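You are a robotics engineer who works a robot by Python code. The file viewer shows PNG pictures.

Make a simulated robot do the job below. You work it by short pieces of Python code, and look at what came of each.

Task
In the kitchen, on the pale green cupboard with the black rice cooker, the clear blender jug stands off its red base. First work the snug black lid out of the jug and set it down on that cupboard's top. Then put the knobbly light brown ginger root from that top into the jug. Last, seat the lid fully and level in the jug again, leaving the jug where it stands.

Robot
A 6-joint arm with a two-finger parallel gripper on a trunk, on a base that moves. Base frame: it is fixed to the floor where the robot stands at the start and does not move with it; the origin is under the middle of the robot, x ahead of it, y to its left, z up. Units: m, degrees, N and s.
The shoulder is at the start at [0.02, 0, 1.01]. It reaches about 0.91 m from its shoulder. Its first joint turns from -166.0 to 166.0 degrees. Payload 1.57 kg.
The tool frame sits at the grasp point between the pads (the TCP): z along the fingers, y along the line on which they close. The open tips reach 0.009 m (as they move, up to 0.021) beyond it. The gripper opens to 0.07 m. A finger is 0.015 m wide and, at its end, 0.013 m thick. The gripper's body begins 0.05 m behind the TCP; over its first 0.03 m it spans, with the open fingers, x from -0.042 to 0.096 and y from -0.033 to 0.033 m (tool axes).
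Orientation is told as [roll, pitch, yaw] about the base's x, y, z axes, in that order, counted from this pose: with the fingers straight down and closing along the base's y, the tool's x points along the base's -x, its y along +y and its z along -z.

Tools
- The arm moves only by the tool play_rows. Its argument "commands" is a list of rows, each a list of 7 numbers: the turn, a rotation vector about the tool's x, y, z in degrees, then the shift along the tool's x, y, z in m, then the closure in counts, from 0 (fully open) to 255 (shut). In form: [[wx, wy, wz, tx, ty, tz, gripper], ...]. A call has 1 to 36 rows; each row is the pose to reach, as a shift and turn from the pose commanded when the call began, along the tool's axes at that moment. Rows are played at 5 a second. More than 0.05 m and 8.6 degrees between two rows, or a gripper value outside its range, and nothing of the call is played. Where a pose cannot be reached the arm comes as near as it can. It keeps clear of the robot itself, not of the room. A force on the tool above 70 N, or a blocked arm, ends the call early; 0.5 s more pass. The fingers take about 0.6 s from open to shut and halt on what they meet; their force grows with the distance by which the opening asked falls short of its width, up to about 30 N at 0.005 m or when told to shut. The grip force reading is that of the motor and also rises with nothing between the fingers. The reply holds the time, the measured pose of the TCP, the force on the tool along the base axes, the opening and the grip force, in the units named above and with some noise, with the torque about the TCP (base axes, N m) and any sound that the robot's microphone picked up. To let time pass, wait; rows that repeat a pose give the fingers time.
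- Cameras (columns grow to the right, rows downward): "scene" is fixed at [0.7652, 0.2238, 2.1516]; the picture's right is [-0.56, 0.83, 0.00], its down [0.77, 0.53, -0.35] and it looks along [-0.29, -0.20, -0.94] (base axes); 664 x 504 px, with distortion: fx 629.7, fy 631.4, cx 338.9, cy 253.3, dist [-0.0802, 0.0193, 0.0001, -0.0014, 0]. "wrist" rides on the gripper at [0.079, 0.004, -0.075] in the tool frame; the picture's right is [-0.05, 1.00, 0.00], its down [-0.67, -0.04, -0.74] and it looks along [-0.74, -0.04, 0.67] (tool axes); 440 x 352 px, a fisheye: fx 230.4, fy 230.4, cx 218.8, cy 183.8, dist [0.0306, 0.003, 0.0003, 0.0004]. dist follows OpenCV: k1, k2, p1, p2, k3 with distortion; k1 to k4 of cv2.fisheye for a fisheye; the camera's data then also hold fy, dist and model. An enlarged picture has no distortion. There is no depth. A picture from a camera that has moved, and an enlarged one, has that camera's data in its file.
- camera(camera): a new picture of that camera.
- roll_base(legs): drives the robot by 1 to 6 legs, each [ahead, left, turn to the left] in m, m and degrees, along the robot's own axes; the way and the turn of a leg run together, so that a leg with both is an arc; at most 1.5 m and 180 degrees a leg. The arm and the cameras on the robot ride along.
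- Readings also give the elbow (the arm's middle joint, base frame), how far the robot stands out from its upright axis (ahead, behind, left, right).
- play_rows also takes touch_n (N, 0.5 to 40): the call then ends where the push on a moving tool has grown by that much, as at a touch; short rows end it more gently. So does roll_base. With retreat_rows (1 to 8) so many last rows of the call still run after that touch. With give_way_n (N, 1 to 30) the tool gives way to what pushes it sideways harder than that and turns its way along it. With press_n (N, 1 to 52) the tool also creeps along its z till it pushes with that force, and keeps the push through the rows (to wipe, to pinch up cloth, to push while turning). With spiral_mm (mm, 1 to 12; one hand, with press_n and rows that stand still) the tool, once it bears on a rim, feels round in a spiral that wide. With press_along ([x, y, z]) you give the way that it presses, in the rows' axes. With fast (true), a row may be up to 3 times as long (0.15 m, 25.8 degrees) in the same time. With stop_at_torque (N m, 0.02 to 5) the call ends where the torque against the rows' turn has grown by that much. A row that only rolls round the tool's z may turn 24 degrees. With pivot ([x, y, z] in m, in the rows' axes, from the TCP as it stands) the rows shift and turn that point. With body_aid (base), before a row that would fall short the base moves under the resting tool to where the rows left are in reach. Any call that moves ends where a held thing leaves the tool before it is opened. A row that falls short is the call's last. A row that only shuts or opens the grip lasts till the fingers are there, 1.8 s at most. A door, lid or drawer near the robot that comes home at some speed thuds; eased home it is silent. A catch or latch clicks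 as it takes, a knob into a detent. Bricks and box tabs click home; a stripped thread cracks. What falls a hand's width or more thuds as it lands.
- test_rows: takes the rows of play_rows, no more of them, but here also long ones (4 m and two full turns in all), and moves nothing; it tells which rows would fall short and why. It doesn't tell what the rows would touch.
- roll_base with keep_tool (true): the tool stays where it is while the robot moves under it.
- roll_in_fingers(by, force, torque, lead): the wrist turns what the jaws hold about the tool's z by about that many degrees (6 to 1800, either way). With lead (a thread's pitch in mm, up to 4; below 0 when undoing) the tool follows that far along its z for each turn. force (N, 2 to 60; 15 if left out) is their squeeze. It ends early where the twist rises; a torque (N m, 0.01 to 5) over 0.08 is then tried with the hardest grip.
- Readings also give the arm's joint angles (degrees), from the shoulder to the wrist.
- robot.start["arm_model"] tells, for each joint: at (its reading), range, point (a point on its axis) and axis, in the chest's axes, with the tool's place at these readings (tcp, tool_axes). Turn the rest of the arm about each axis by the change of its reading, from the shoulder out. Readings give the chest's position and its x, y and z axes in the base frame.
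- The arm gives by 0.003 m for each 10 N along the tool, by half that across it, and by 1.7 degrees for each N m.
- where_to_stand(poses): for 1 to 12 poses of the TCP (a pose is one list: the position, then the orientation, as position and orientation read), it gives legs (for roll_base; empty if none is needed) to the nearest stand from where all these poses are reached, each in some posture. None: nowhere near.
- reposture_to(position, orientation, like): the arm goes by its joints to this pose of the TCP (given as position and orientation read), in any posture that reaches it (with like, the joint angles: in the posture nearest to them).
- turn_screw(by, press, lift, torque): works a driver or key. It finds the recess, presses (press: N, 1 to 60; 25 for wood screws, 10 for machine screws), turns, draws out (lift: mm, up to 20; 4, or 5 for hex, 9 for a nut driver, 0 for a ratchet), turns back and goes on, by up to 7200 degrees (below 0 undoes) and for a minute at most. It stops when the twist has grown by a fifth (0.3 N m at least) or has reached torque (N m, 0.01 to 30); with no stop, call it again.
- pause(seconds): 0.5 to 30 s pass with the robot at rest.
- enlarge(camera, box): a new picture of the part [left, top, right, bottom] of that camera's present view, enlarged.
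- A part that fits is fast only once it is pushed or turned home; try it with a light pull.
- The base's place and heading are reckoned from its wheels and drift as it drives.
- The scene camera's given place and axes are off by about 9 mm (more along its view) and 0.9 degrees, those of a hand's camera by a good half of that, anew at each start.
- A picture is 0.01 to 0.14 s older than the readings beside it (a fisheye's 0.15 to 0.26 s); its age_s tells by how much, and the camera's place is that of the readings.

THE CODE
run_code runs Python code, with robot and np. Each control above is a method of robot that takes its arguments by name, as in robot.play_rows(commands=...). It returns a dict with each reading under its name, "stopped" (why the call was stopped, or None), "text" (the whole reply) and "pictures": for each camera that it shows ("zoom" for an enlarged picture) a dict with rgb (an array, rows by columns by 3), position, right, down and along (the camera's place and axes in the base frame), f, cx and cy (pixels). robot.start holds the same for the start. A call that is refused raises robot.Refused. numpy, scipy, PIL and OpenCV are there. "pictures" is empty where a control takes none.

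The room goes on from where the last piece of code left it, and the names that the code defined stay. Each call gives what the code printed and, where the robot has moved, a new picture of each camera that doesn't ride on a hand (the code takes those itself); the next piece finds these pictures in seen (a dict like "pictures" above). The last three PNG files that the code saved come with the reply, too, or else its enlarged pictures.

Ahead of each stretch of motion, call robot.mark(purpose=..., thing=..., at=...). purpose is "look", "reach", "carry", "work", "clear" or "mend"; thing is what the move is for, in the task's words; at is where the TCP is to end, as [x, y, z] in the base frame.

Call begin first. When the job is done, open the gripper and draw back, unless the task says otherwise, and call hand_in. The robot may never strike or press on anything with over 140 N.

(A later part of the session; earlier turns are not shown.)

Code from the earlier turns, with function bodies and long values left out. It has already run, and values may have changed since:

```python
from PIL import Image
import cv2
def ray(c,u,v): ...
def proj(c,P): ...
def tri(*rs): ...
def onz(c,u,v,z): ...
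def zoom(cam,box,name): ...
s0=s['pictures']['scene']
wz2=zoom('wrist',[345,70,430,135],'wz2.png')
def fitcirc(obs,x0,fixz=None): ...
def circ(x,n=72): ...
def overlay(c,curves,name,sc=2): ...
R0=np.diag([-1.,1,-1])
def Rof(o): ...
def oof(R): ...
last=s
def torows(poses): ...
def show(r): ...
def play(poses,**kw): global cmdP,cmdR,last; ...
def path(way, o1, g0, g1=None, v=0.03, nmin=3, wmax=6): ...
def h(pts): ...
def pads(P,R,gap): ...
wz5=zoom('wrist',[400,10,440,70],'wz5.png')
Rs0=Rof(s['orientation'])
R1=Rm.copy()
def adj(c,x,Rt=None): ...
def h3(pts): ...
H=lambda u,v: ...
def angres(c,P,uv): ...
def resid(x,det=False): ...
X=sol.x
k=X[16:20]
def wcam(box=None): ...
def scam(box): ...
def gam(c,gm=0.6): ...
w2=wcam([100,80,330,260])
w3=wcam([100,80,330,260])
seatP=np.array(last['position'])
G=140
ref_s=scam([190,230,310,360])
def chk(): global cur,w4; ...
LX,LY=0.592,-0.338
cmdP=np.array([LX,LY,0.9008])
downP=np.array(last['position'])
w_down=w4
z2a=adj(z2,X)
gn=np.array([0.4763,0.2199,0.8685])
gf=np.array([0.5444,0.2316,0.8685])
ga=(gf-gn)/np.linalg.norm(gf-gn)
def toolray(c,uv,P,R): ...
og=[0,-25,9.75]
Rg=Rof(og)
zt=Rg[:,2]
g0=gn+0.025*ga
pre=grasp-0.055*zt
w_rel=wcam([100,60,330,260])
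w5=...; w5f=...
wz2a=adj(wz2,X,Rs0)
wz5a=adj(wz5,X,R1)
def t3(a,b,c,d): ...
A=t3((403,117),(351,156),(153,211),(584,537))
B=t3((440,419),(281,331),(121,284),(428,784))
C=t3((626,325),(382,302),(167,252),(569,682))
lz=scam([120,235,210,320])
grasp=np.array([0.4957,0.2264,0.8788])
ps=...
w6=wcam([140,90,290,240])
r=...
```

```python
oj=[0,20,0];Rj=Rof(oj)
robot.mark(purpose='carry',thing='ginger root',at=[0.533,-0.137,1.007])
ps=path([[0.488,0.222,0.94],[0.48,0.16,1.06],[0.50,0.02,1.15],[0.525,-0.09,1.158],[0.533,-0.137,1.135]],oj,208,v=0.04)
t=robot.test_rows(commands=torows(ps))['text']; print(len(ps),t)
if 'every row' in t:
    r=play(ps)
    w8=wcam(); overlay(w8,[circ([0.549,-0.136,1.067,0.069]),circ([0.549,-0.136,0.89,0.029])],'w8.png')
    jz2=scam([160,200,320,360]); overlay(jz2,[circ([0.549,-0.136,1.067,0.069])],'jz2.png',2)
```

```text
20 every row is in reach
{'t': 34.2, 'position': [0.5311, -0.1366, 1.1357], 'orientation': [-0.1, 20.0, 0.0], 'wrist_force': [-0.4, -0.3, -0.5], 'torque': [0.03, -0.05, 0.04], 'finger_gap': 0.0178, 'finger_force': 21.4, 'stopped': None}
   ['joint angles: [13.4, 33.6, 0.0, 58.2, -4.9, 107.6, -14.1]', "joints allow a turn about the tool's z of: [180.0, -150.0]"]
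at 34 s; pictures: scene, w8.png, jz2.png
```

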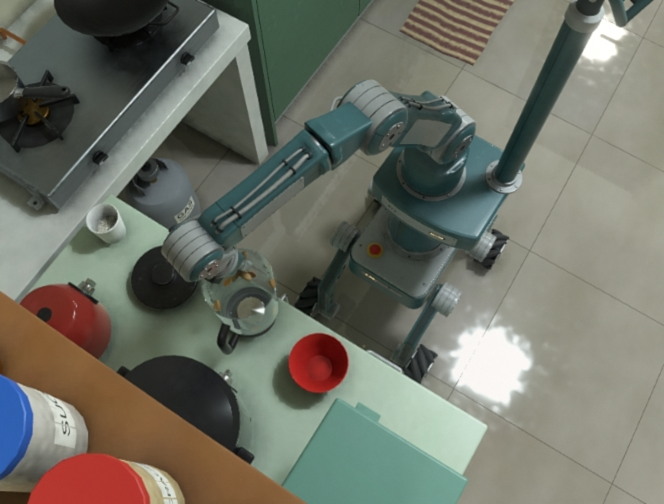

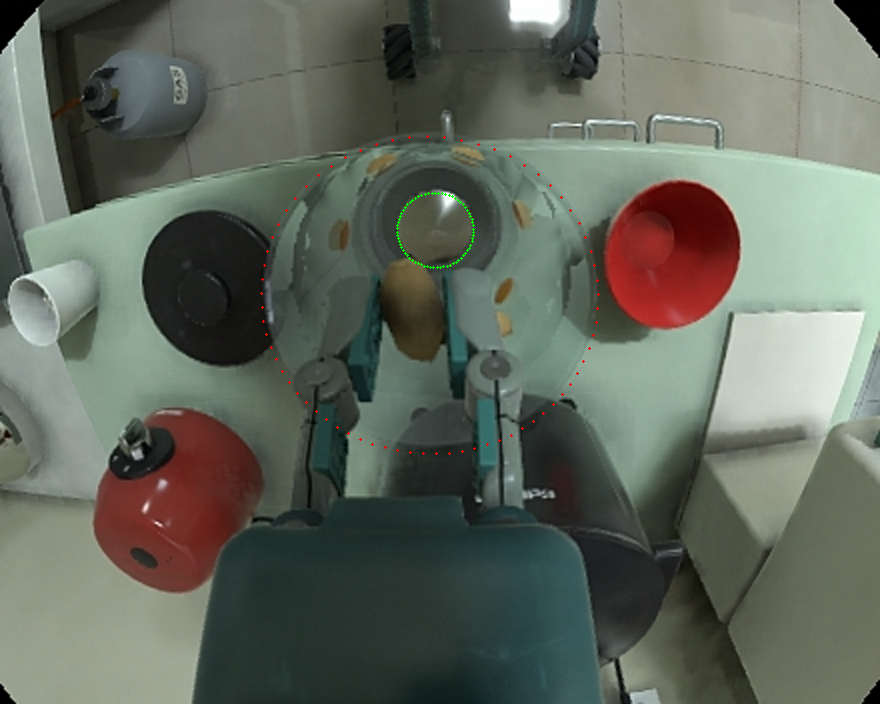

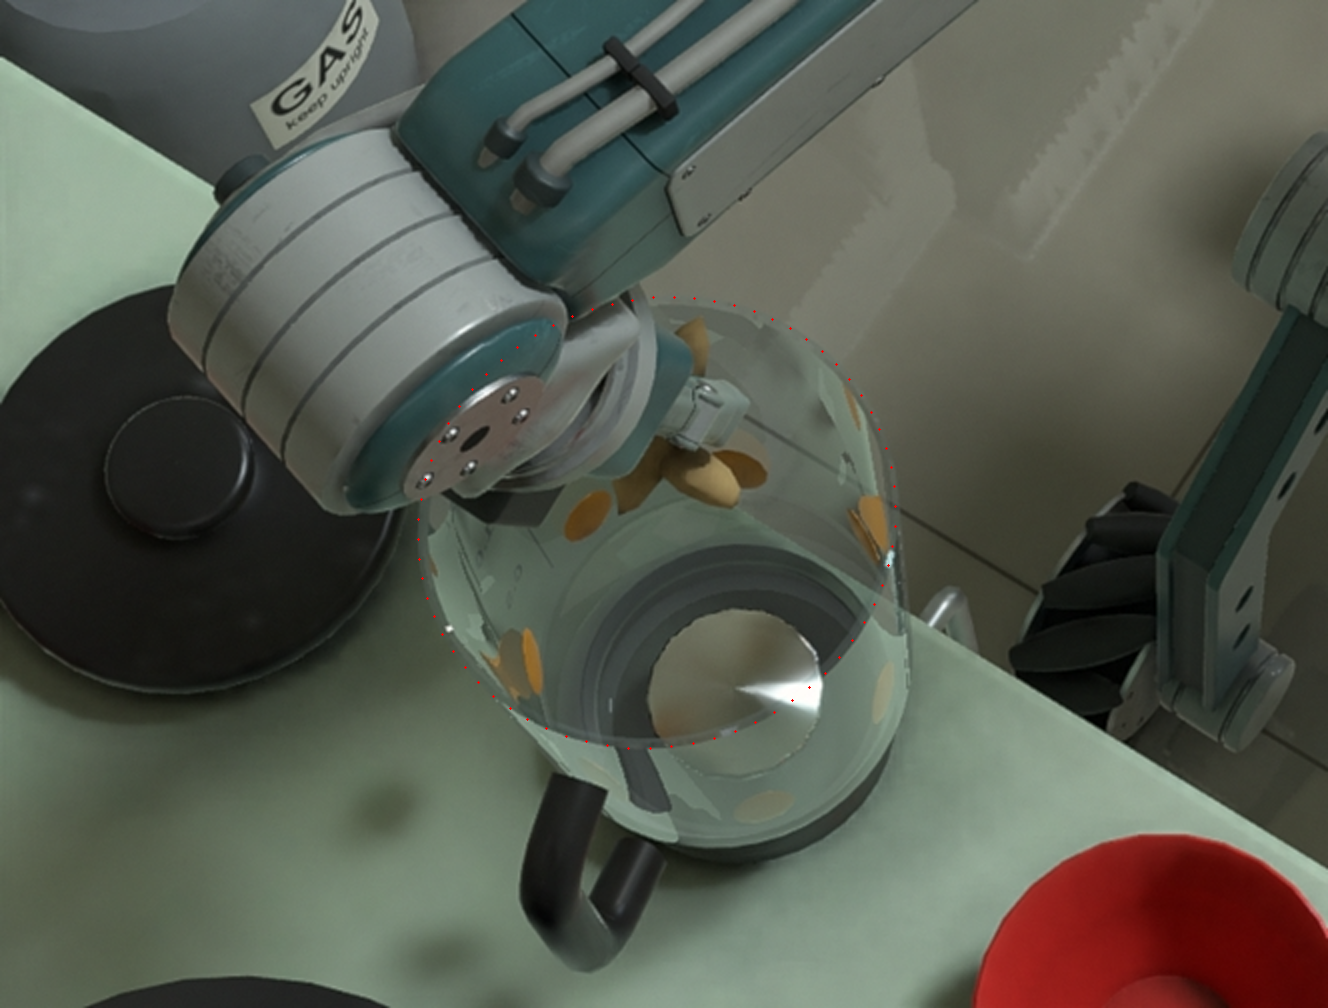

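```python
robot.mark(purpose='carry',thing='ginger root',at=[0.534,-0.137,1.005])
r=play([([0.534,-0.137,z],Rj,208) for z in (1.127,1.108,1.085,1.063,1.047,1.04)])
if not r['stopped']:
    r=play([([0.534,-0.137,z],Rj,208) for z in np.arange(1.035,1.004,-0.005)],touch_n=2.5)
w9=wcam(); overlay(w9,[circ([0.549,-0.136,1.067,0.069]),circ([0.549,-0.136,0.89,0.029])],'w9.png')
jz2=scam([160,200,320,360]); overlay(jz2,[circ([0.549,-0.136,1.067,0.069])],'jz2.png',1)
```

```text
{'t': 35.7, 'position': [0.5315, -0.1355, 1.0402], 'orientation': [-0.1, 20.0, 0.0], 'wrist_force': [-0.7, 0.4, -0.1], 'torque': [0.01, 0.02, -0.02], 'finger_gap': 0.0178, 'finger_force': 21.6, 'stopped': None}
   ['joint angles: [13.3, 34.6, 0.0, 71.6, -4.6, 93.2, -12.8]', "joints allow a turn about the tool's z of: [180.0, -160.0]"]
{'t': 37.5, 'position': [0.5333, -0.1367, 1.0062], 'orientation': [-0.1, 20.0, 0.0], 'wrist_force': [0.3, 0.5, 0.1], 'torque': [-0.02, 0.01, 0.02], 'finger_gap': 0.0178, 'finger_force': 21.4, 'stopped': None}
   ['joint angles: [13.3, 36.2, 0.0, 74.7, -4.6, 88.6, -12.4]', "joints allow a turn about the tool's z of: [180.0, -160.0]"]
at 38 s; pictures: scene, w9.png, jz2.png
```

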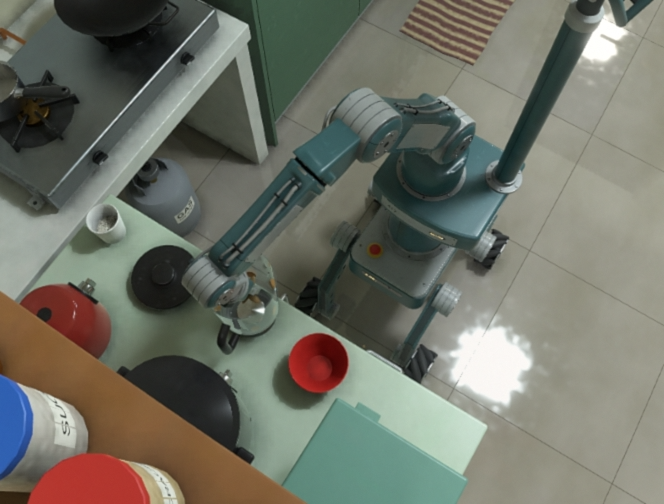

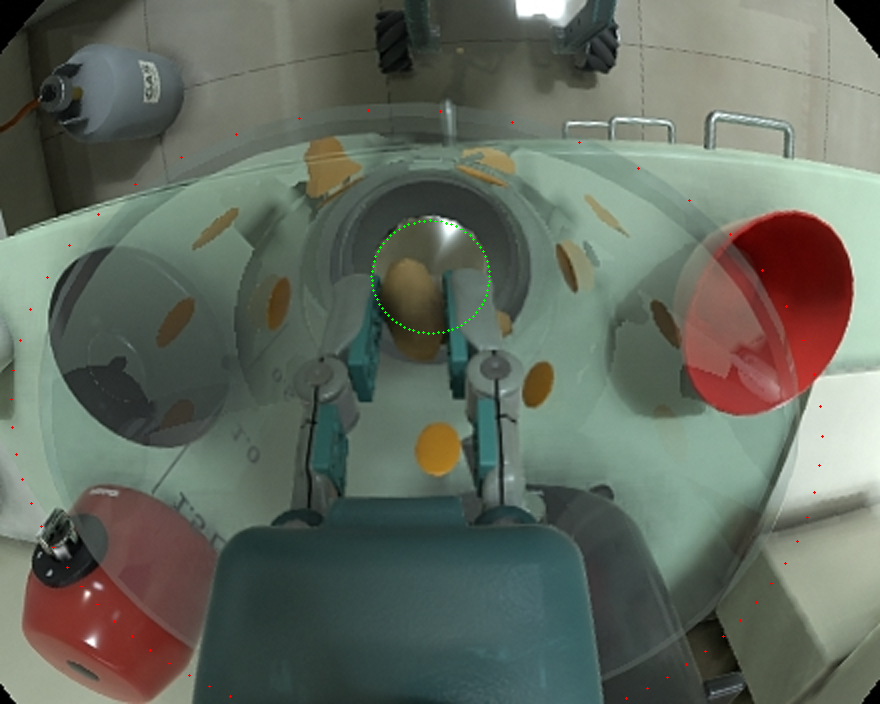

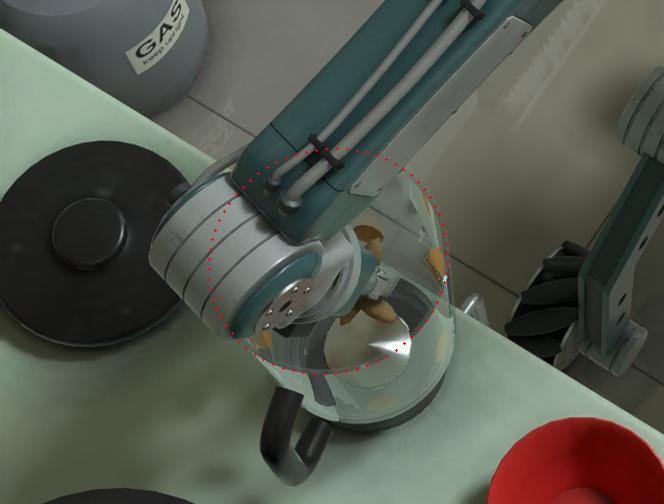

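```python
robot.mark(purpose='clear',thing='ginger root',at=[0.54,-0.139,1.115])
p=cmdP.copy()
r=play([(p,Rj,175),(p,Rj,135),(p,Rj,130)]+[([x,y,z],Rof([0,pt,0]),130) for x,y,z,pt in ((0.534,-0.137,1.015,20),(0.535,-0.137,1.04,20),(0.537,-0.137,1.07,19),(0.539,-0.138,1.098,17),(0.54,-0.139,1.115,15))])
w10=wcam([130,50,310,210]); overlay(w10,[],'w10.png')
jz3=scam([195,240,295,345]); overlay(jz3,[],'jz3.png',1)
```

```text
{'t': 40.0, 'position': [0.54, -0.138, 1.1136], 'orientation': [-0.1, 15.1, 0.1], 'wrist_force': [0.3, 0.0, 0.0], 'torque': [0.0, 0.0, -0.01], 'finger_gap': 0.0328, 'finger_force': 0.1, 'stopped': None}
   ['joint angles: [13.7, 31.9, 0.0, 63.4, -3.6, 99.3, -14.0]', "joints allow a turn about the tool's z of: [180.0, -150.0]"]
at 40 s; pictures: scene, w10.png, jz3.png
```

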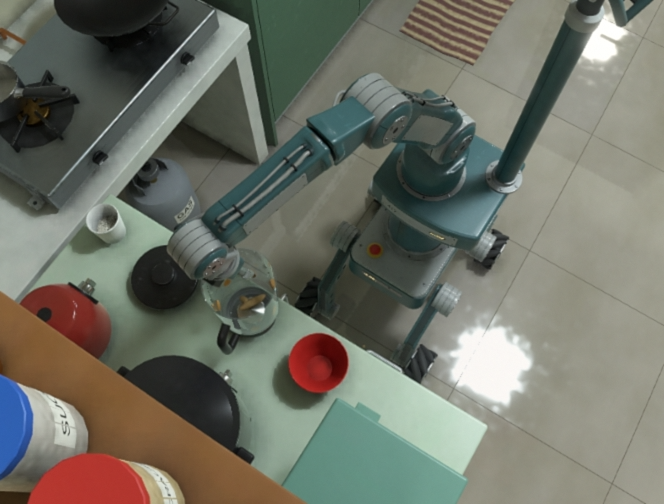

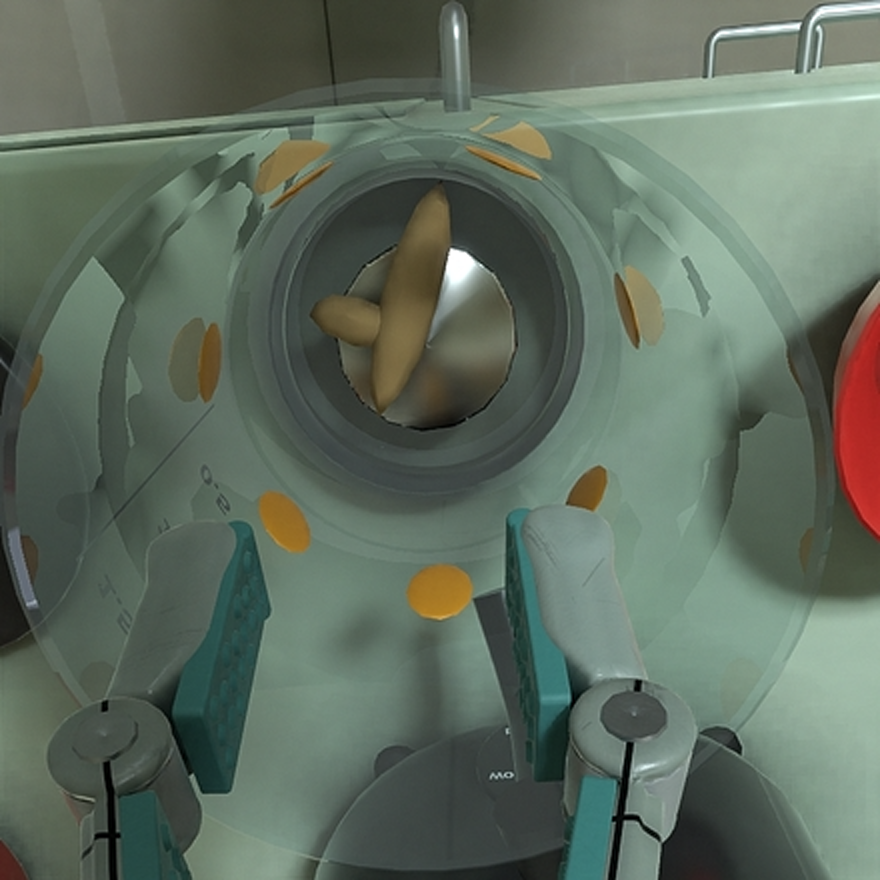

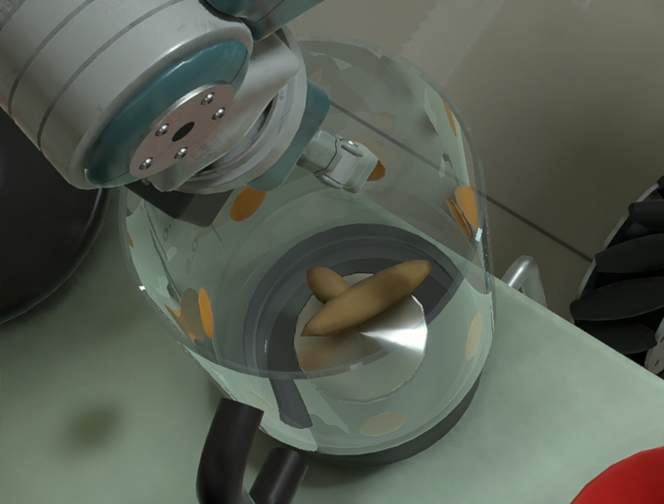

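```python
robot.mark(purpose='reach',thing='black lid',at=[LX,LY,0.899])
ps=path([[0.555,-0.21,1.122],[0.578,-0.295,1.095],[LX-0.002,LY+0.004,1.01],[LX,LY,0.922]],[0,0,0],130,26,v=0.04)
ps=ps[:-1]+[([LX,LY,z],R0,26) for z in (0.915,0.907,0.901,0.898)]
t=robot.test_rows(commands=torows(ps))['text']; print(len(ps),t); print(np.array([p[0] for p in ps]))
r=play(ps)
w11=wcam([100,80,330,260])
def diff(a,b,name):
    a=cv2.equalizeHist(cv2.cvtColor(a['rgb'],cv2.COLOR_RGB2GRAY));b=cv2.equalizeHist(cv2.cvtColor(b['rgb'],cv2.COLOR_RGB2GRAY))
    im=Image.fromarray(np.dstack([a,b,b])); im.resize((im.width*2,im.height*2),Image.BICUBIC).save(name)
diff(w_down,w11,'d2.png'); print(downP)
```

```text
17 every row is in reach
[[ 0.541  -0.144   1.1163]
 [ 0.5437 -0.1581  1.119 ]
 [ 0.5481 -0.1794  1.1213]
 [ 0.5541 -0.2062  1.122 ]
 [ 0.5622 -0.2387  1.1186]
 [ 0.5719 -0.2738  1.1071]
 [ 0.5795 -0.3     1.0905]
 [ 0.5853 -0.3196  1.0599]
 [ 0.5893 -0.332   1.0231]
 [ 0.5907 -0.3354  0.9915]
 [ 0.5915 -0.337   0.964 ]
 [ 0.5919 -0.3378  0.9419]
 [ 0.592  -0.338   0.9273]
 [ 0.592  -0.338   0.915 ]
 [ 0.592  -0.338   0.907 ]
 [ 0.592  -0.338   0.901 ]
 [ 0.592  -0.338   0.898 ]]
{'t': 44.3, 'position': [0.5906, -0.3364, 0.8977], 'orientation': [0.3, 0.3, 0.0], 'wrist_force': [0.6, 0.2, 0.4], 'torque': [0.01, 0.02, 0.01], 'finger_gap': 0.0628, 'finger_force': 0.1, 'stopped': None}
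   ['joint angles: [30.6, 54.1, 0.0, 58.2, 0.1, 68.0, -30.7]', "joints allow a turn about the tool's z of: [200.0, -140.0]"]
[ 0.5905 -0.3363  0.9012]
at 44 s; pictures: scene, d2.png
```

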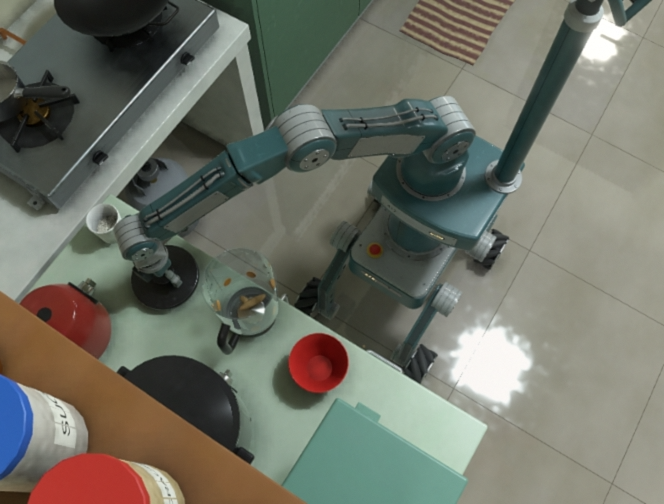

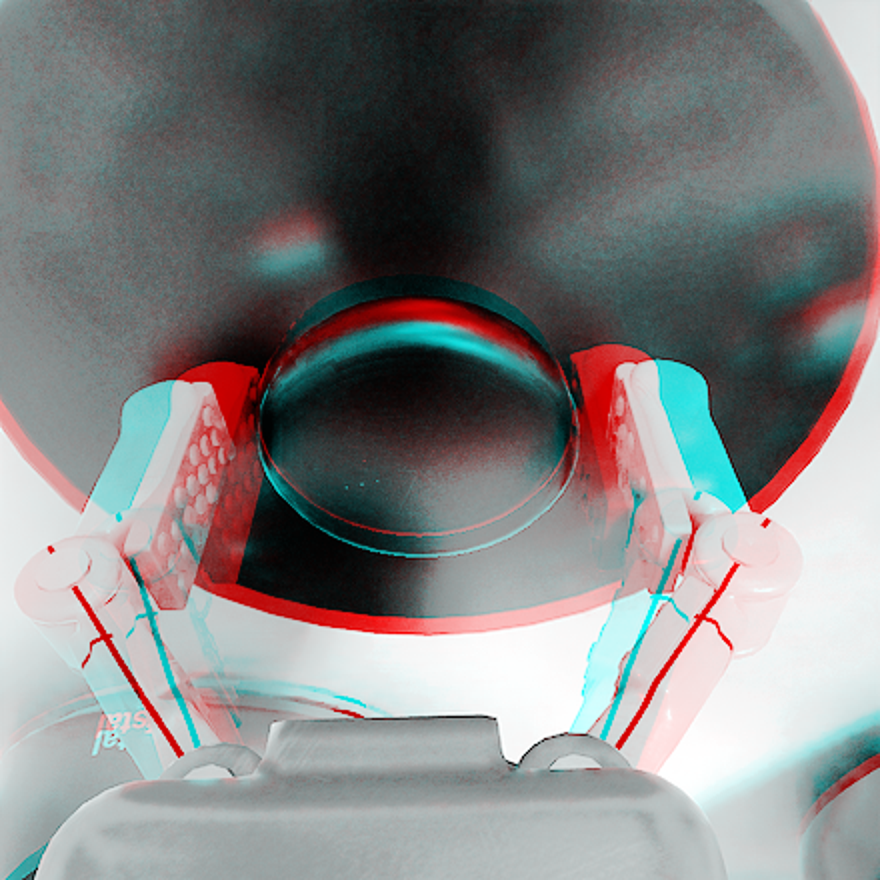

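```python
p=np.array([LX,LY,0.8992])
r=play([(p,R0,45),(p,R0,70),(p,R0,110),(p,R0,G),(p,R0,G)])
if 0.048<r['finger_gap']<0.054:
    robot.mark(purpose='carry',thing='black lid',at=[0.5495,-0.1362,1.095])
    ps=path([[LX-0.001,LY+0.002,1.0],[0.585,-0.32,1.10],[0.57,-0.25,1.148],[0.555,-0.17,1.15],[0.5502,-0.1362,1.132]],[0,0,0],G,v=0.036)
    print(np.array([p[0] for p in ps]))
    r=play(ps)
    w12=wcam([100,80,330,260]); diff(w3,w12,'d2.png')
    cur=scam([190,230,310,360]); diff(ref_s,cur,'d1.png')
print(seatP)
```

```text
{'t': 46.0, 'position': [0.5905, -0.3373, 0.9012], 'orientation': [0.0, 0.2, 0.1], 'wrist_force': [-0.2, 0.5, 5.5], 'torque': [-0.25, -0.01, -0.05], 'finger_gap': 0.0507, 'finger_force': 27.3, 'stopped': None}
   ['mean force: [-0.21, 0.75, 5.16]', 'joint angles: [30.6, 53.9, 0.0, 58.0, 0.0, 68.1, -30.7]', "joints allow a turn about the tool's z of: [200.0, -140.0]"]
[[ 0.592  -0.338   0.9029]
 [ 0.592  -0.338   0.9133]
 [ 0.5919 -0.3378  0.9296]
 [ 0.5917 -0.3374  0.9509]
 [ 0.5914 -0.3368  0.9764]
 [ 0.5909 -0.3358  1.0051]
 [ 0.5897 -0.333   1.0384]
 [ 0.5876 -0.3275  1.0728]
 [ 0.5848 -0.3194  1.1014]
 [ 0.5798 -0.2982  1.1262]
 [ 0.5733 -0.2664  1.1444]
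 [ 0.5674 -0.2369  1.1486]
 [ 0.5617 -0.208   1.1495]
 [ 0.557  -0.1823  1.1499]
 [ 0.5538 -0.1624  1.1487]
 [ 0.5518 -0.1481  1.1409]
 [ 0.5506 -0.1393  1.1343]
 [ 0.5502 -0.1362  1.132 ]]
{'t': 48.0, 'position': [0.5872, -0.3287, 1.0751], 'orientation': [0.0, 0.3, 0.1], 'wrist_force': [-0.2, -0.3, -1.2], 'torque': [0.0, 0.02, 0.0], 'finger_gap': 0.0315, 'finger_force': 0.0, 'stopped': 'stopped in row 9: the held thing left the tool; the commanded pose is now the measured one'}
   ['joint angles: [30.1, 49.0, 0.0, 39.0, -0.1, 92.0, -30.2]', "joints allow a turn about the tool's z of: [200.0, -140.0]", 'stopped in row 9: the held thing left the tool; the commanded pose is now the measured one']
[ 0.5489 -0.1361  1.0948]
at 48 s; pictures: scene, d2.png, d1.png
```

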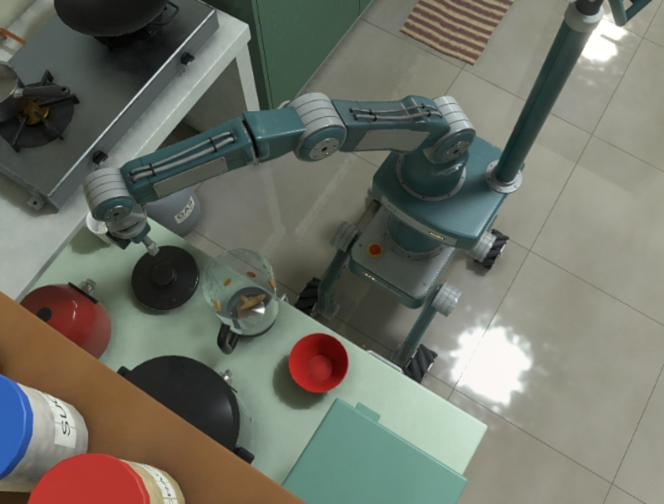

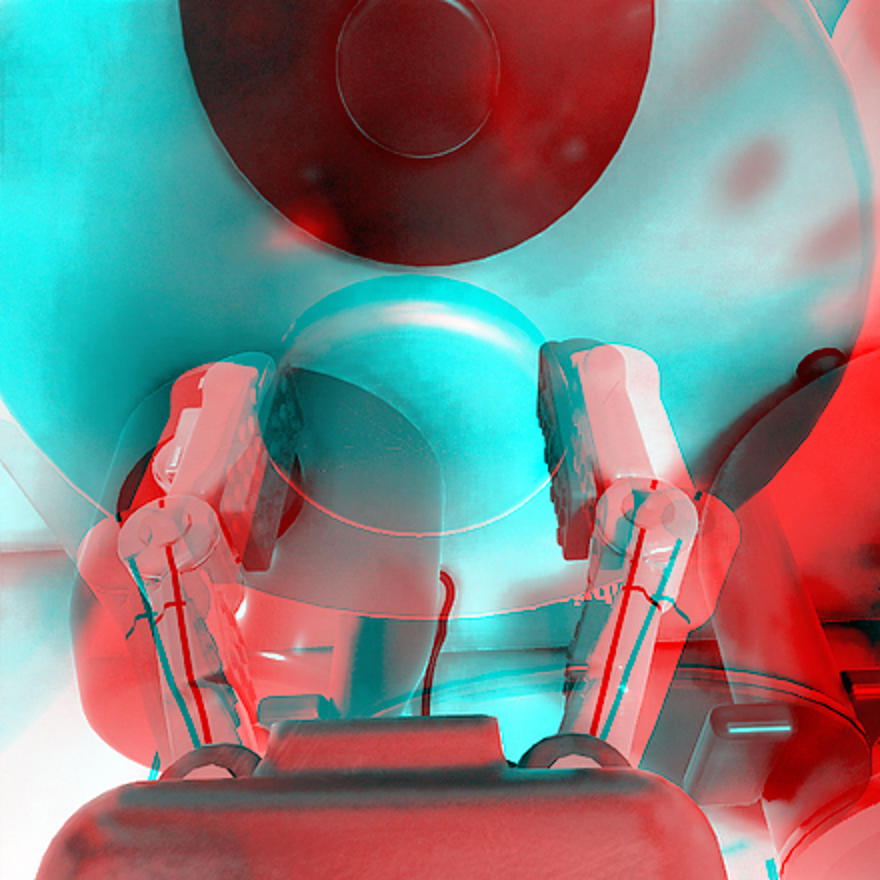

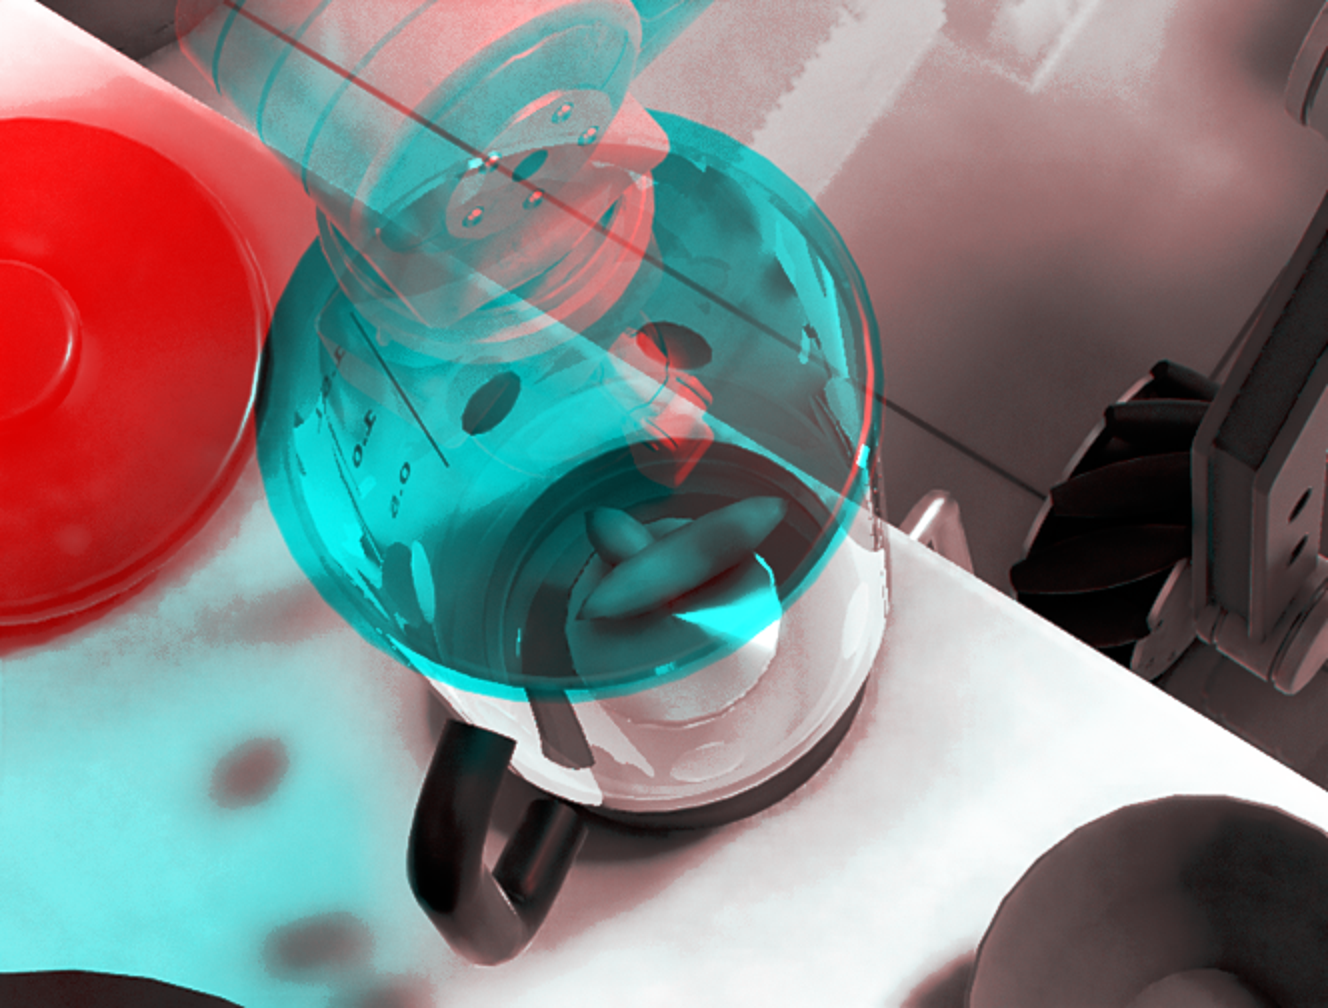

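```python
print(last['text'])
lz2=scam([120,235,210,320]); Image.fromarray(np.hstack([gam(lz)['rgb'],gam(lz2)['rgb']])).save('lz2.png')
w13=wcam([140,20,290,160]); overlay(gam(w13),[circ([0.591,-0.3363,1.0858-0.1936,0.0245]),circ([0.591,-0.3363,1.072-0.1936,0.0735])],'w13.png')
kz=scam([145,255,185,290]); overlay(gam(kz,0.5),[],'kz.png',1)
```

```text
t: 48.0
position: [0.5872, -0.3287, 1.0751]
orientation: [0.0, 0.3, 0.1]
wrist_force: [-0.2, -0.3, -1.2]
torque: [0.0, 0.02, 0.0]
finger_gap: 0.0315
finger_force: 0.0
joint angles: [30.1, 49.0, 0.0, 39.0, -0.1, 92.0, -30.2]
elbow: [0.2777, -0.151, 1.2197]
joints allow a turn about the tool's z of: [200.0, -140.0]
robot x, y, heading: [-0.0002, -0.0007, -0.0]
stands out: [0.642, 0.325, 0.293, 0.382]
chest position: [0.0013, -0.0003, 1.0095]
chest axes: [[1.0, 0.0, -0.0015], [0.0, 1.0, 0.0006], [0.0015, -0.0006, 1.0]]
stopped in row 9: the held thing left the tool; the commanded pose is now the measured one
at 48 s; pictures: lz2.png, w13.png, kz.png
```

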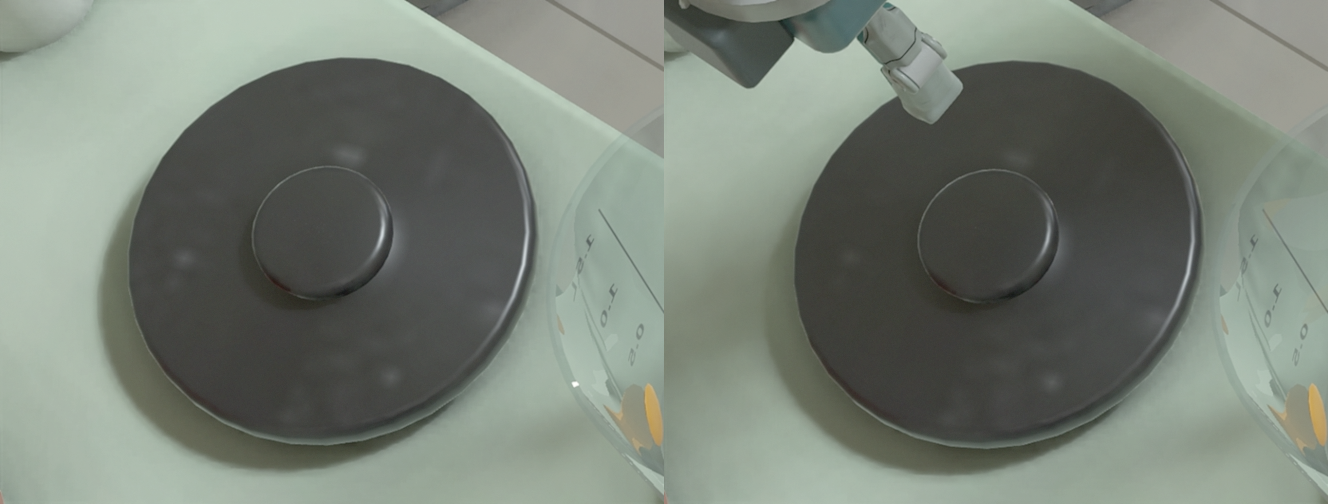

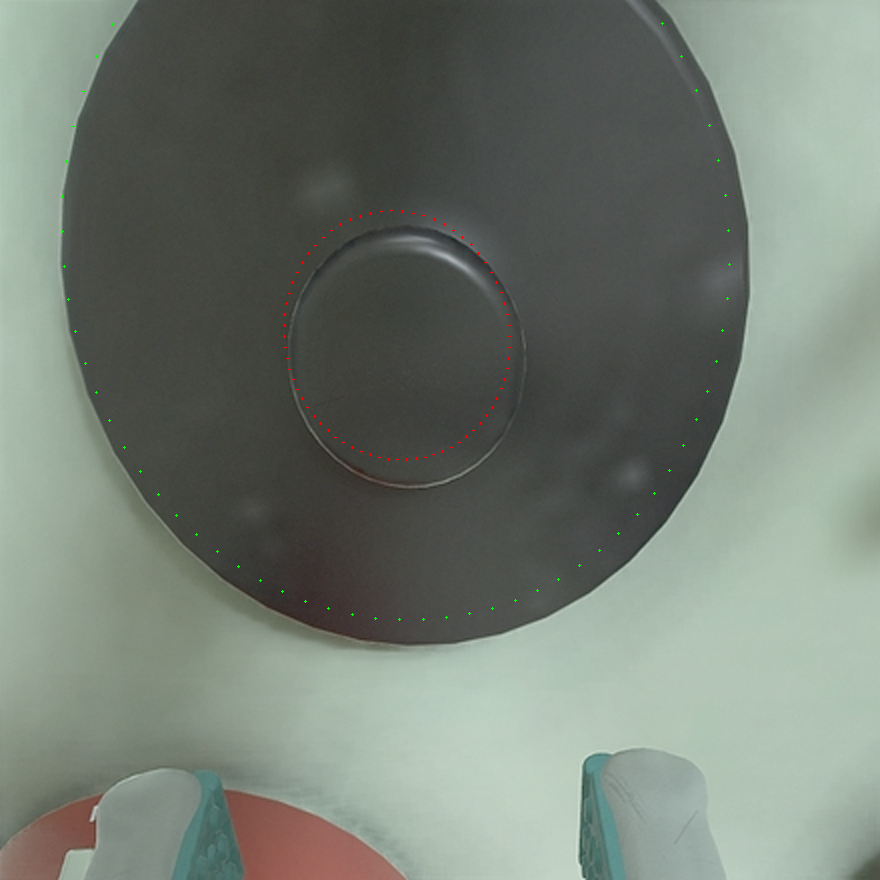

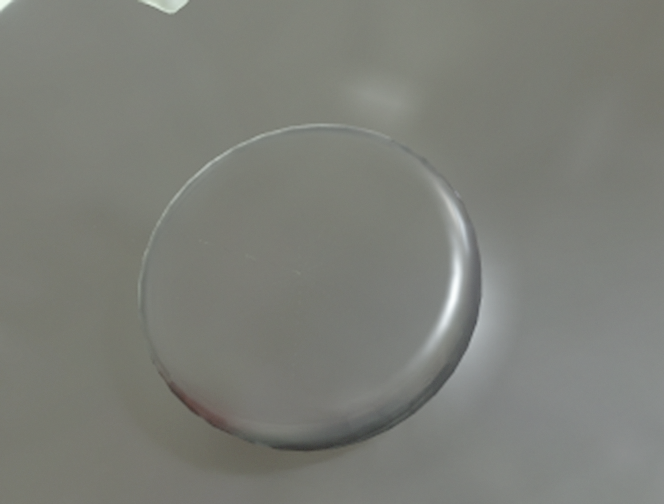

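```python
for c,P,o,uvs in ((w3,seatP,[0.1,0.1,0],[(258,368),(571,353)]),(w2,np.array([0.5473,-0.1348,1.0927]),[-0.1,0.4,-0.1],[(216,382),(610,364)])):
    for uv in uvs:
        oo,d=toolray(c,H(*uv),P,Rof(o)); print(oo+d*(0.0075-oo[0])/d[0])
print(onz(lz2,324,236,0.893)-onz(lz,322,233,0.893))
LX2,LY2=LX+0.0005,LY+0.0015
robot.mark(purpose='mend',thing='black lid',at=[LX2,LY2,0.895])
ps=path([[LX2,LY2,0.91]],[0,0,0],140,26,v=0.04)
ps=[(p,R,max(26,140-25*(i+1))) for i,(p,R,gg) in enumerate(ps)]
r=play(ps)
w14=wcam([100,80,330,260]); overlay(gam(w14),[circ([0.5915,-0.335,1.0858-0.1936,0.0245])],'w14.png')
if not r['stopped']:
    r=play([([LX2,LY2,z],R0,26) for z in np.arange(0.907,0.884,-0.002)],touch_n=3)
    w15=wcam([100,80,330,260]); overlay(gam(w15),[circ([0.5915,-0.335,1.0858-0.1936,0.0245])],'w15.png')
```

```text
[ 0.0075 -0.0257  0.0177]
[0.0075 0.0235 0.0183]
[ 0.0075 -0.0306  0.0122]
[0.0075 0.0293 0.0126]
[0.0005 0.0013 0.    ]
{'t': 49.8, 'position': [0.5961, -0.3374, 0.9108], 'orientation': [-0.1, -0.2, 0.1], 'wrist_force': [-0.7, 0.1, 0.0], 'torque': [0.0, -0.02, 0.0], 'finger_gap': 0.0624, 'finger_force': 0.1, 'stopped': None}
   ['joint angles: [30.4, 54.2, 0.0, 55.8, 0.0, 69.7, -30.5]', "joints allow a turn about the tool's z of: [200.0, -140.0]"]
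{'t': 52.0, 'position': [0.5939, -0.336, 0.8973], 'orientation': [-0.1, -0.2, 0.1], 'wrist_force': [-0.5, 0.2, 0.0], 'torque': [0.02, -0.02, 0.02], 'finger_gap': 0.0624, 'finger_force': 0.2, 'stopped': "stopped in row 9: the force on the tool changed by as much as was asked; the commanded pose now lies on the row's line, as far along as the tool got"}
   ['joint angles: [30.4, 54.6, 0.0, 57.4, 0.1, 67.8, -30.5]', "joints allow a turn about the tool's z of: [200.0, -140.0]", "stopped in row 9: the force on the tool changed by as much as was asked; the commanded pose now lies on the row's line, as far along as the tool got"]
at 52 s; pictures: scene, w14.png, w15.png
```

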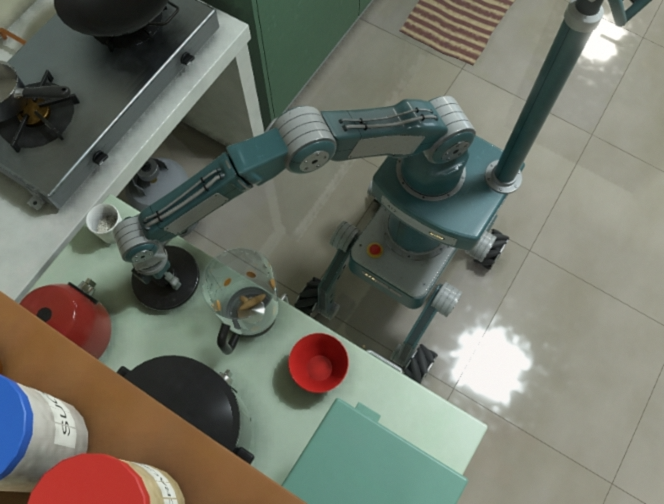

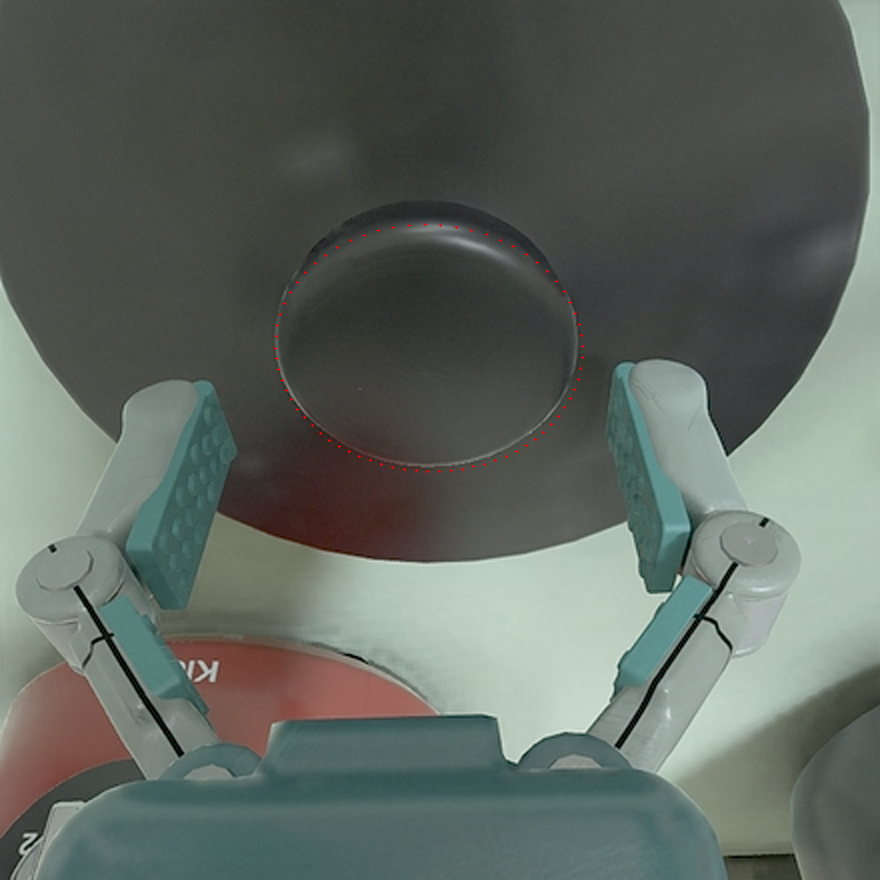

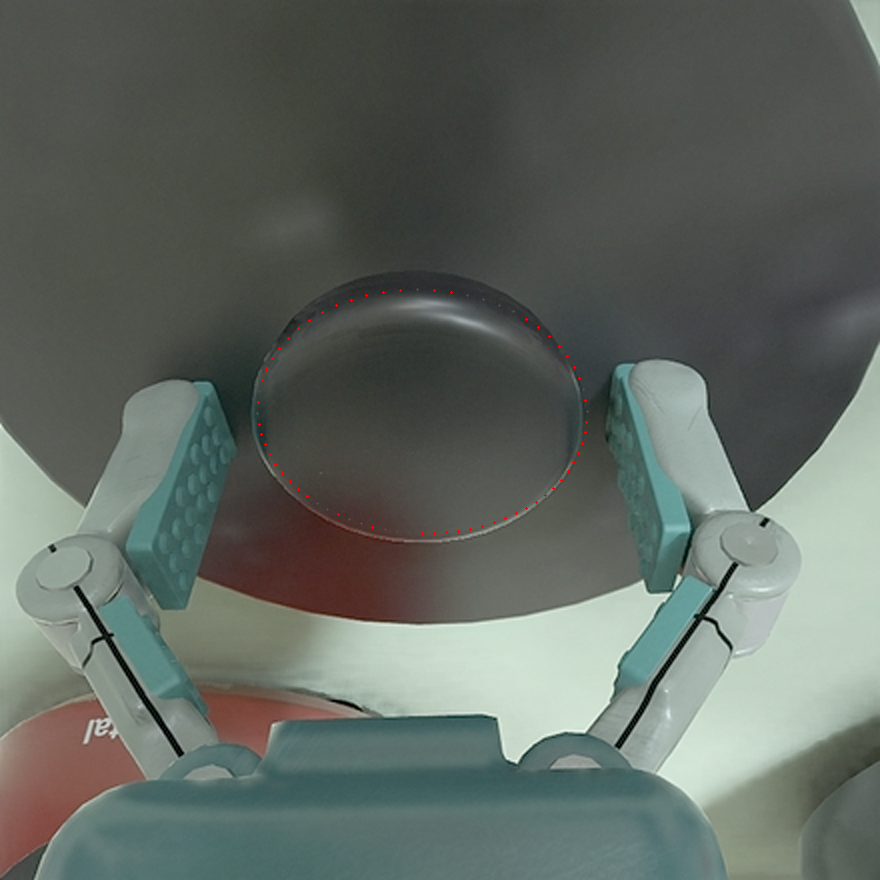

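```python
K15=h([(251,410),(262,462),(300,507),(350,532),(425,542),(490,531),(545,500),(578,455),(587,412)])
K3=h([(262,420),(275,458),(305,496),(355,525),(425,536),(490,523),(535,494),(562,455)])
k15=fitcirc([(w15,K15)],[0.59,-0.335,0.89,0.025],0.8922)[0]; k3=fitcirc([(w3,K3)],k,1.0858)[0]
print(k15,k15[:2]-np.array(last['position'][:2]),k3,k3[:2]-seatP[:2])
cmdP=np.array([LX2,LY2,0.8973]);cmdR=R0.copy()
gx,gy=LX2-0.002,LY2
robot.mark(purpose='mend',thing='black lid',at=[gx,gy,0.916])
G=255
r=play([([gx,gy,0.8985],R0,42),([gx,gy,0.900],R0,58),([gx,gy,0.9005],R0,75),([gx,gy,0.9005],R0,110),([gx,gy,0.9005],R0,G),([gx,gy,0.9005],R0,G)])
w16=wcam([100,80,330,260]); diff(w3,w16,'d1.png')
if 0.048<r['finger_gap']<0.054:
    r=play([([gx,gy,z],R0,G) for z in (0.903,0.907,0.912,0.916)])
    w17=wcam([100,80,330,260]); diff(w3,w17,'d2.png'); overlay(gam(w17),[],'w17.png')
```

```text
[ 0.5933 -0.3359  0.89    0.0253] [-0.0006  0.0001] [ 0.5502 -0.1372  2.314   0.0235] [ 0.0013 -0.0011]
{'t': 54.0, 'position': [0.5919, -0.337, 0.9015], 'orientation': [0.0, -0.1, 0.1], 'wrist_force': [0.7, 0.2, 2.7], 'torque': [-0.02, -0.03, 0.06], 'finger_gap': 0.0505, 'finger_force': 29.5, 'stopped': None}
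   ['mean force: [0.54, 0.78, 2.45]', 'joint angles: [30.6, 54.0, 0.0, 57.7, 0.1, 68.1, -30.7]', "joints allow a turn about the tool's z of: [200.0, -140.0]"]
{'t': 55.2, 'position': [0.5917, -0.3374, 0.9156], 'orientation': [0.0, 0.0, 0.1], 'wrist_force': [0.3, -0.5, -1.1], 'torque': [0.01, -0.03, 0.04], 'finger_gap': 0.0505, 'finger_force': 29.5, 'stopped': None}
   ['joint angles: [30.6, 53.2, 0.0, 57.0, 0.0, 69.7, -30.6]', "joints allow a turn about the tool's z of: [200.0, -140.0]"]
at 55 s; pictures: scene, d1.png, d2.png, w17.png
```

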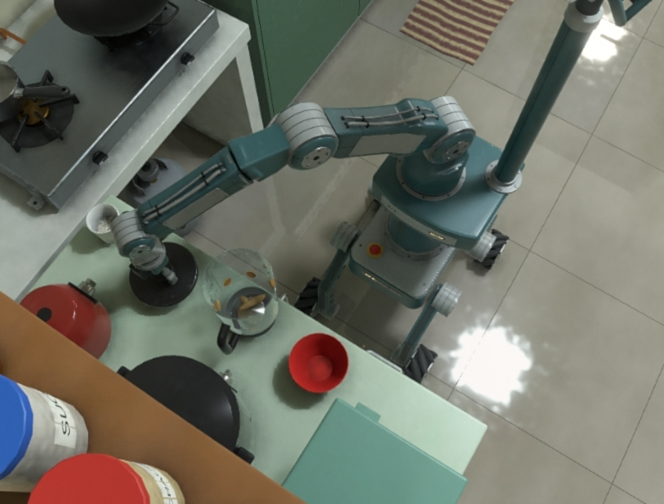

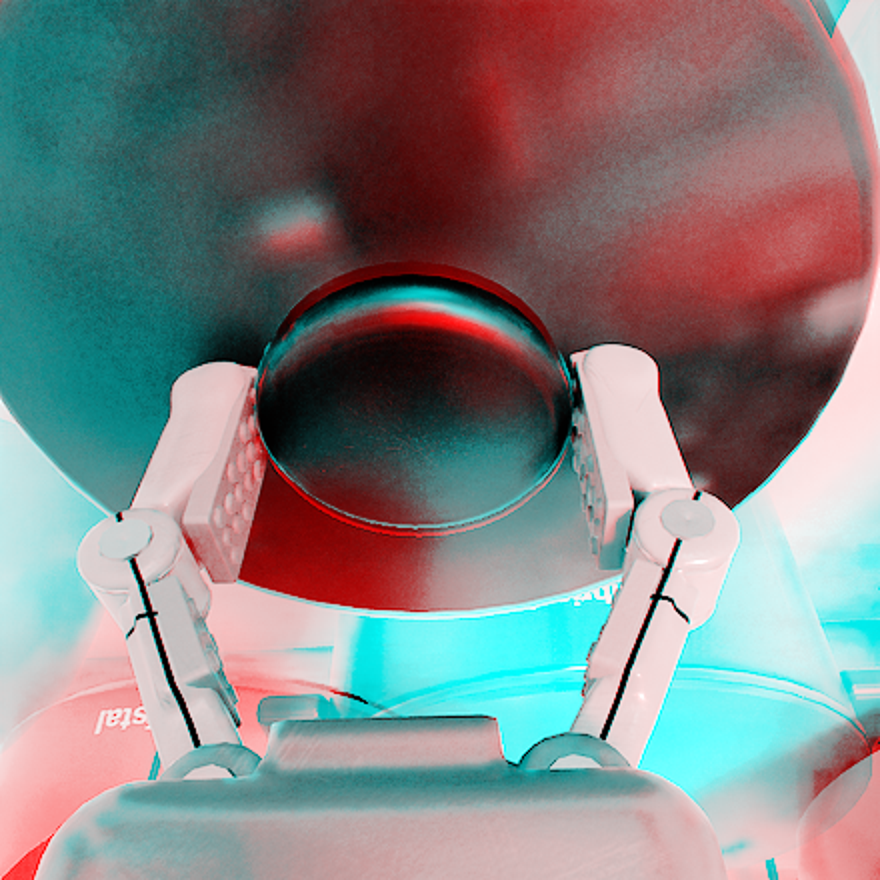

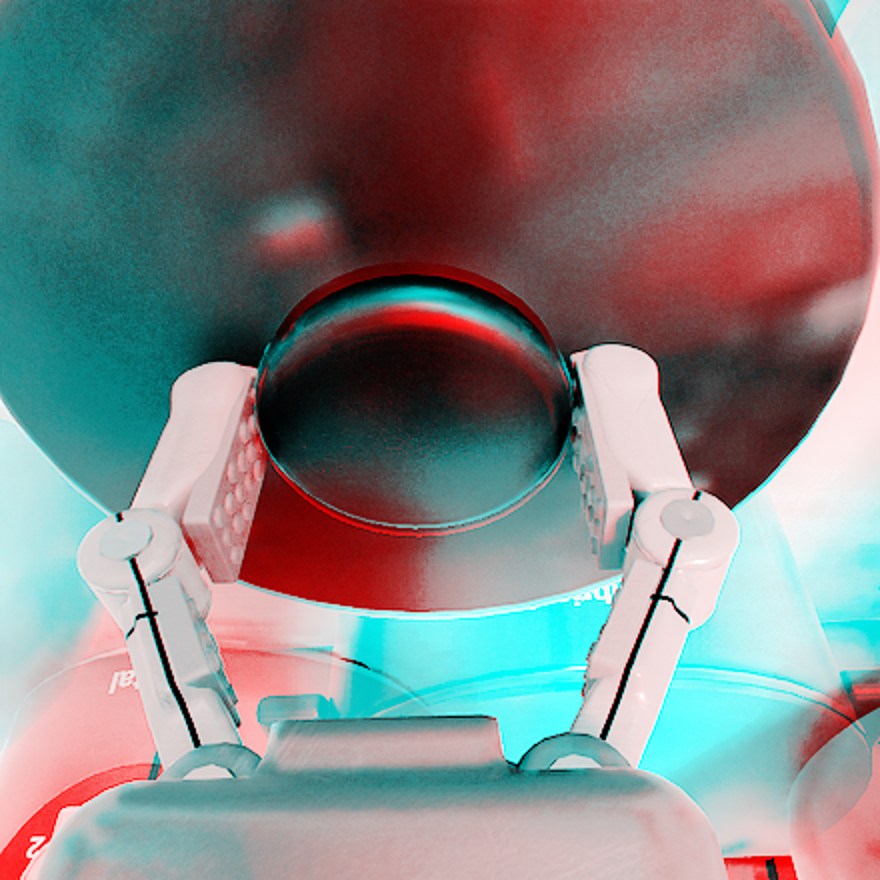

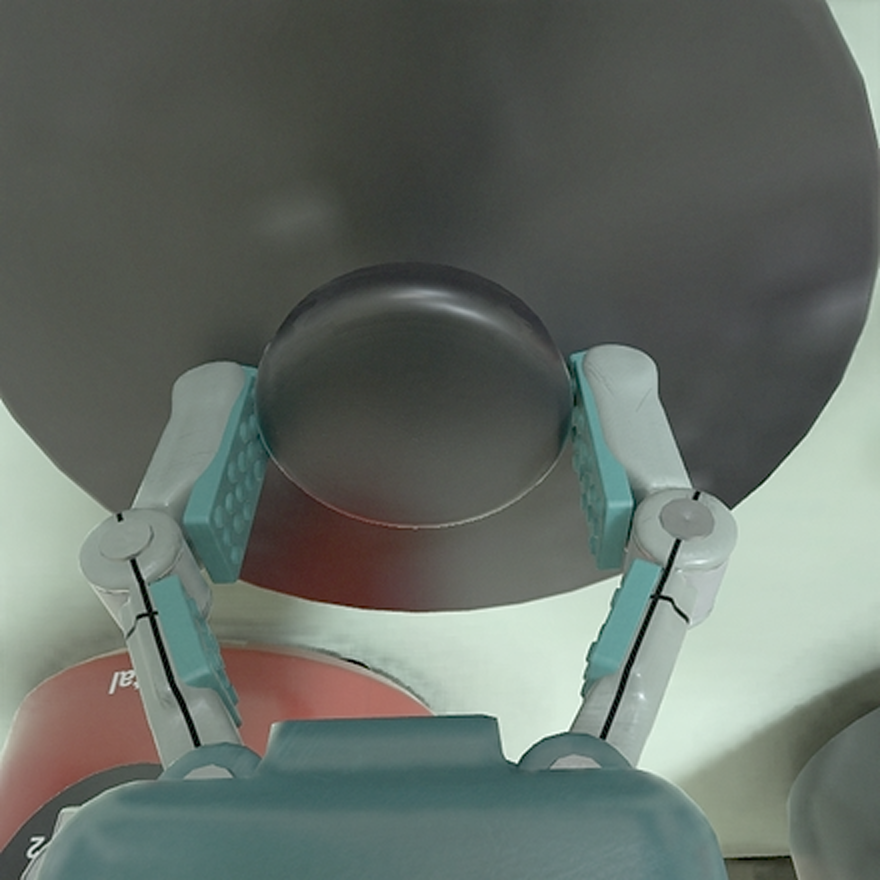

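```python
Pn=np.array(last['position']);Rn=Rof(last['orientation'])
def tl(c,uv,P,R,z):
    o,d=toolray(c,H(*uv),P,R); return o+d*(z-o[2])/d[2]
R3=Rof([0.1,0.1,0])
print(tl(w17,(410,262),Pn,Rn,0.015)-tl(w3,(410,274),seatP,R3,0.015),tl(w17,(420,527),Pn,Rn,0.008)-tl(w3,(422,536),seatP,R3,0.008),tl(w17,(425,611),Pn,Rn,0.023)-tl(w3,(425,618),seatP,R3,0.023))
SX,SY=0.5513,-0.1362
robot.mark(purpose='carry',thing='black lid',at=[SX,SY,1.095])
ps=path([[gx-0.001,gy+0.001,1.0],[0.585,-0.32,1.10],[0.571,-0.25,1.146],[0.556,-0.17,1.146],[SX,SY,1.13]],[0,0,0],G,v=0.025)
print(len(ps))
r=play(ps)
w12=wcam([100,80,330,260]); diff(w17,w12,'d2.png')
cur=scam([190,230,310,360]); overlay(gam(cur),[circ([0.5488,-0.1362,1.0715+last['position'][2]-1.0948,0.0733])],'d1.png',2)
```

```text
[0.0008 0.0006 0.    ] [0.0004 0.0001 0.    ] [ 0.0002  0.0005 -0.    ]
24
{'t': 61.1, 'position': [0.552, -0.1352, 1.1314], 'orientation': [0.0, 0.0, 0.0], 'wrist_force': [0.1, 0.8, -1.0], 'torque': [0.04, -0.01, 0.01], 'finger_gap': 0.0505, 'finger_force': 29.4, 'stopped': None}
   ['joint angles: [14.5, 25.0, 0.0, 70.8, 0.0, 84.1, -14.5]', "joints allow a turn about the tool's z of: [180.0, -150.0]"]
at 61 s; pictures: scene, d2.png, d1.png
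```

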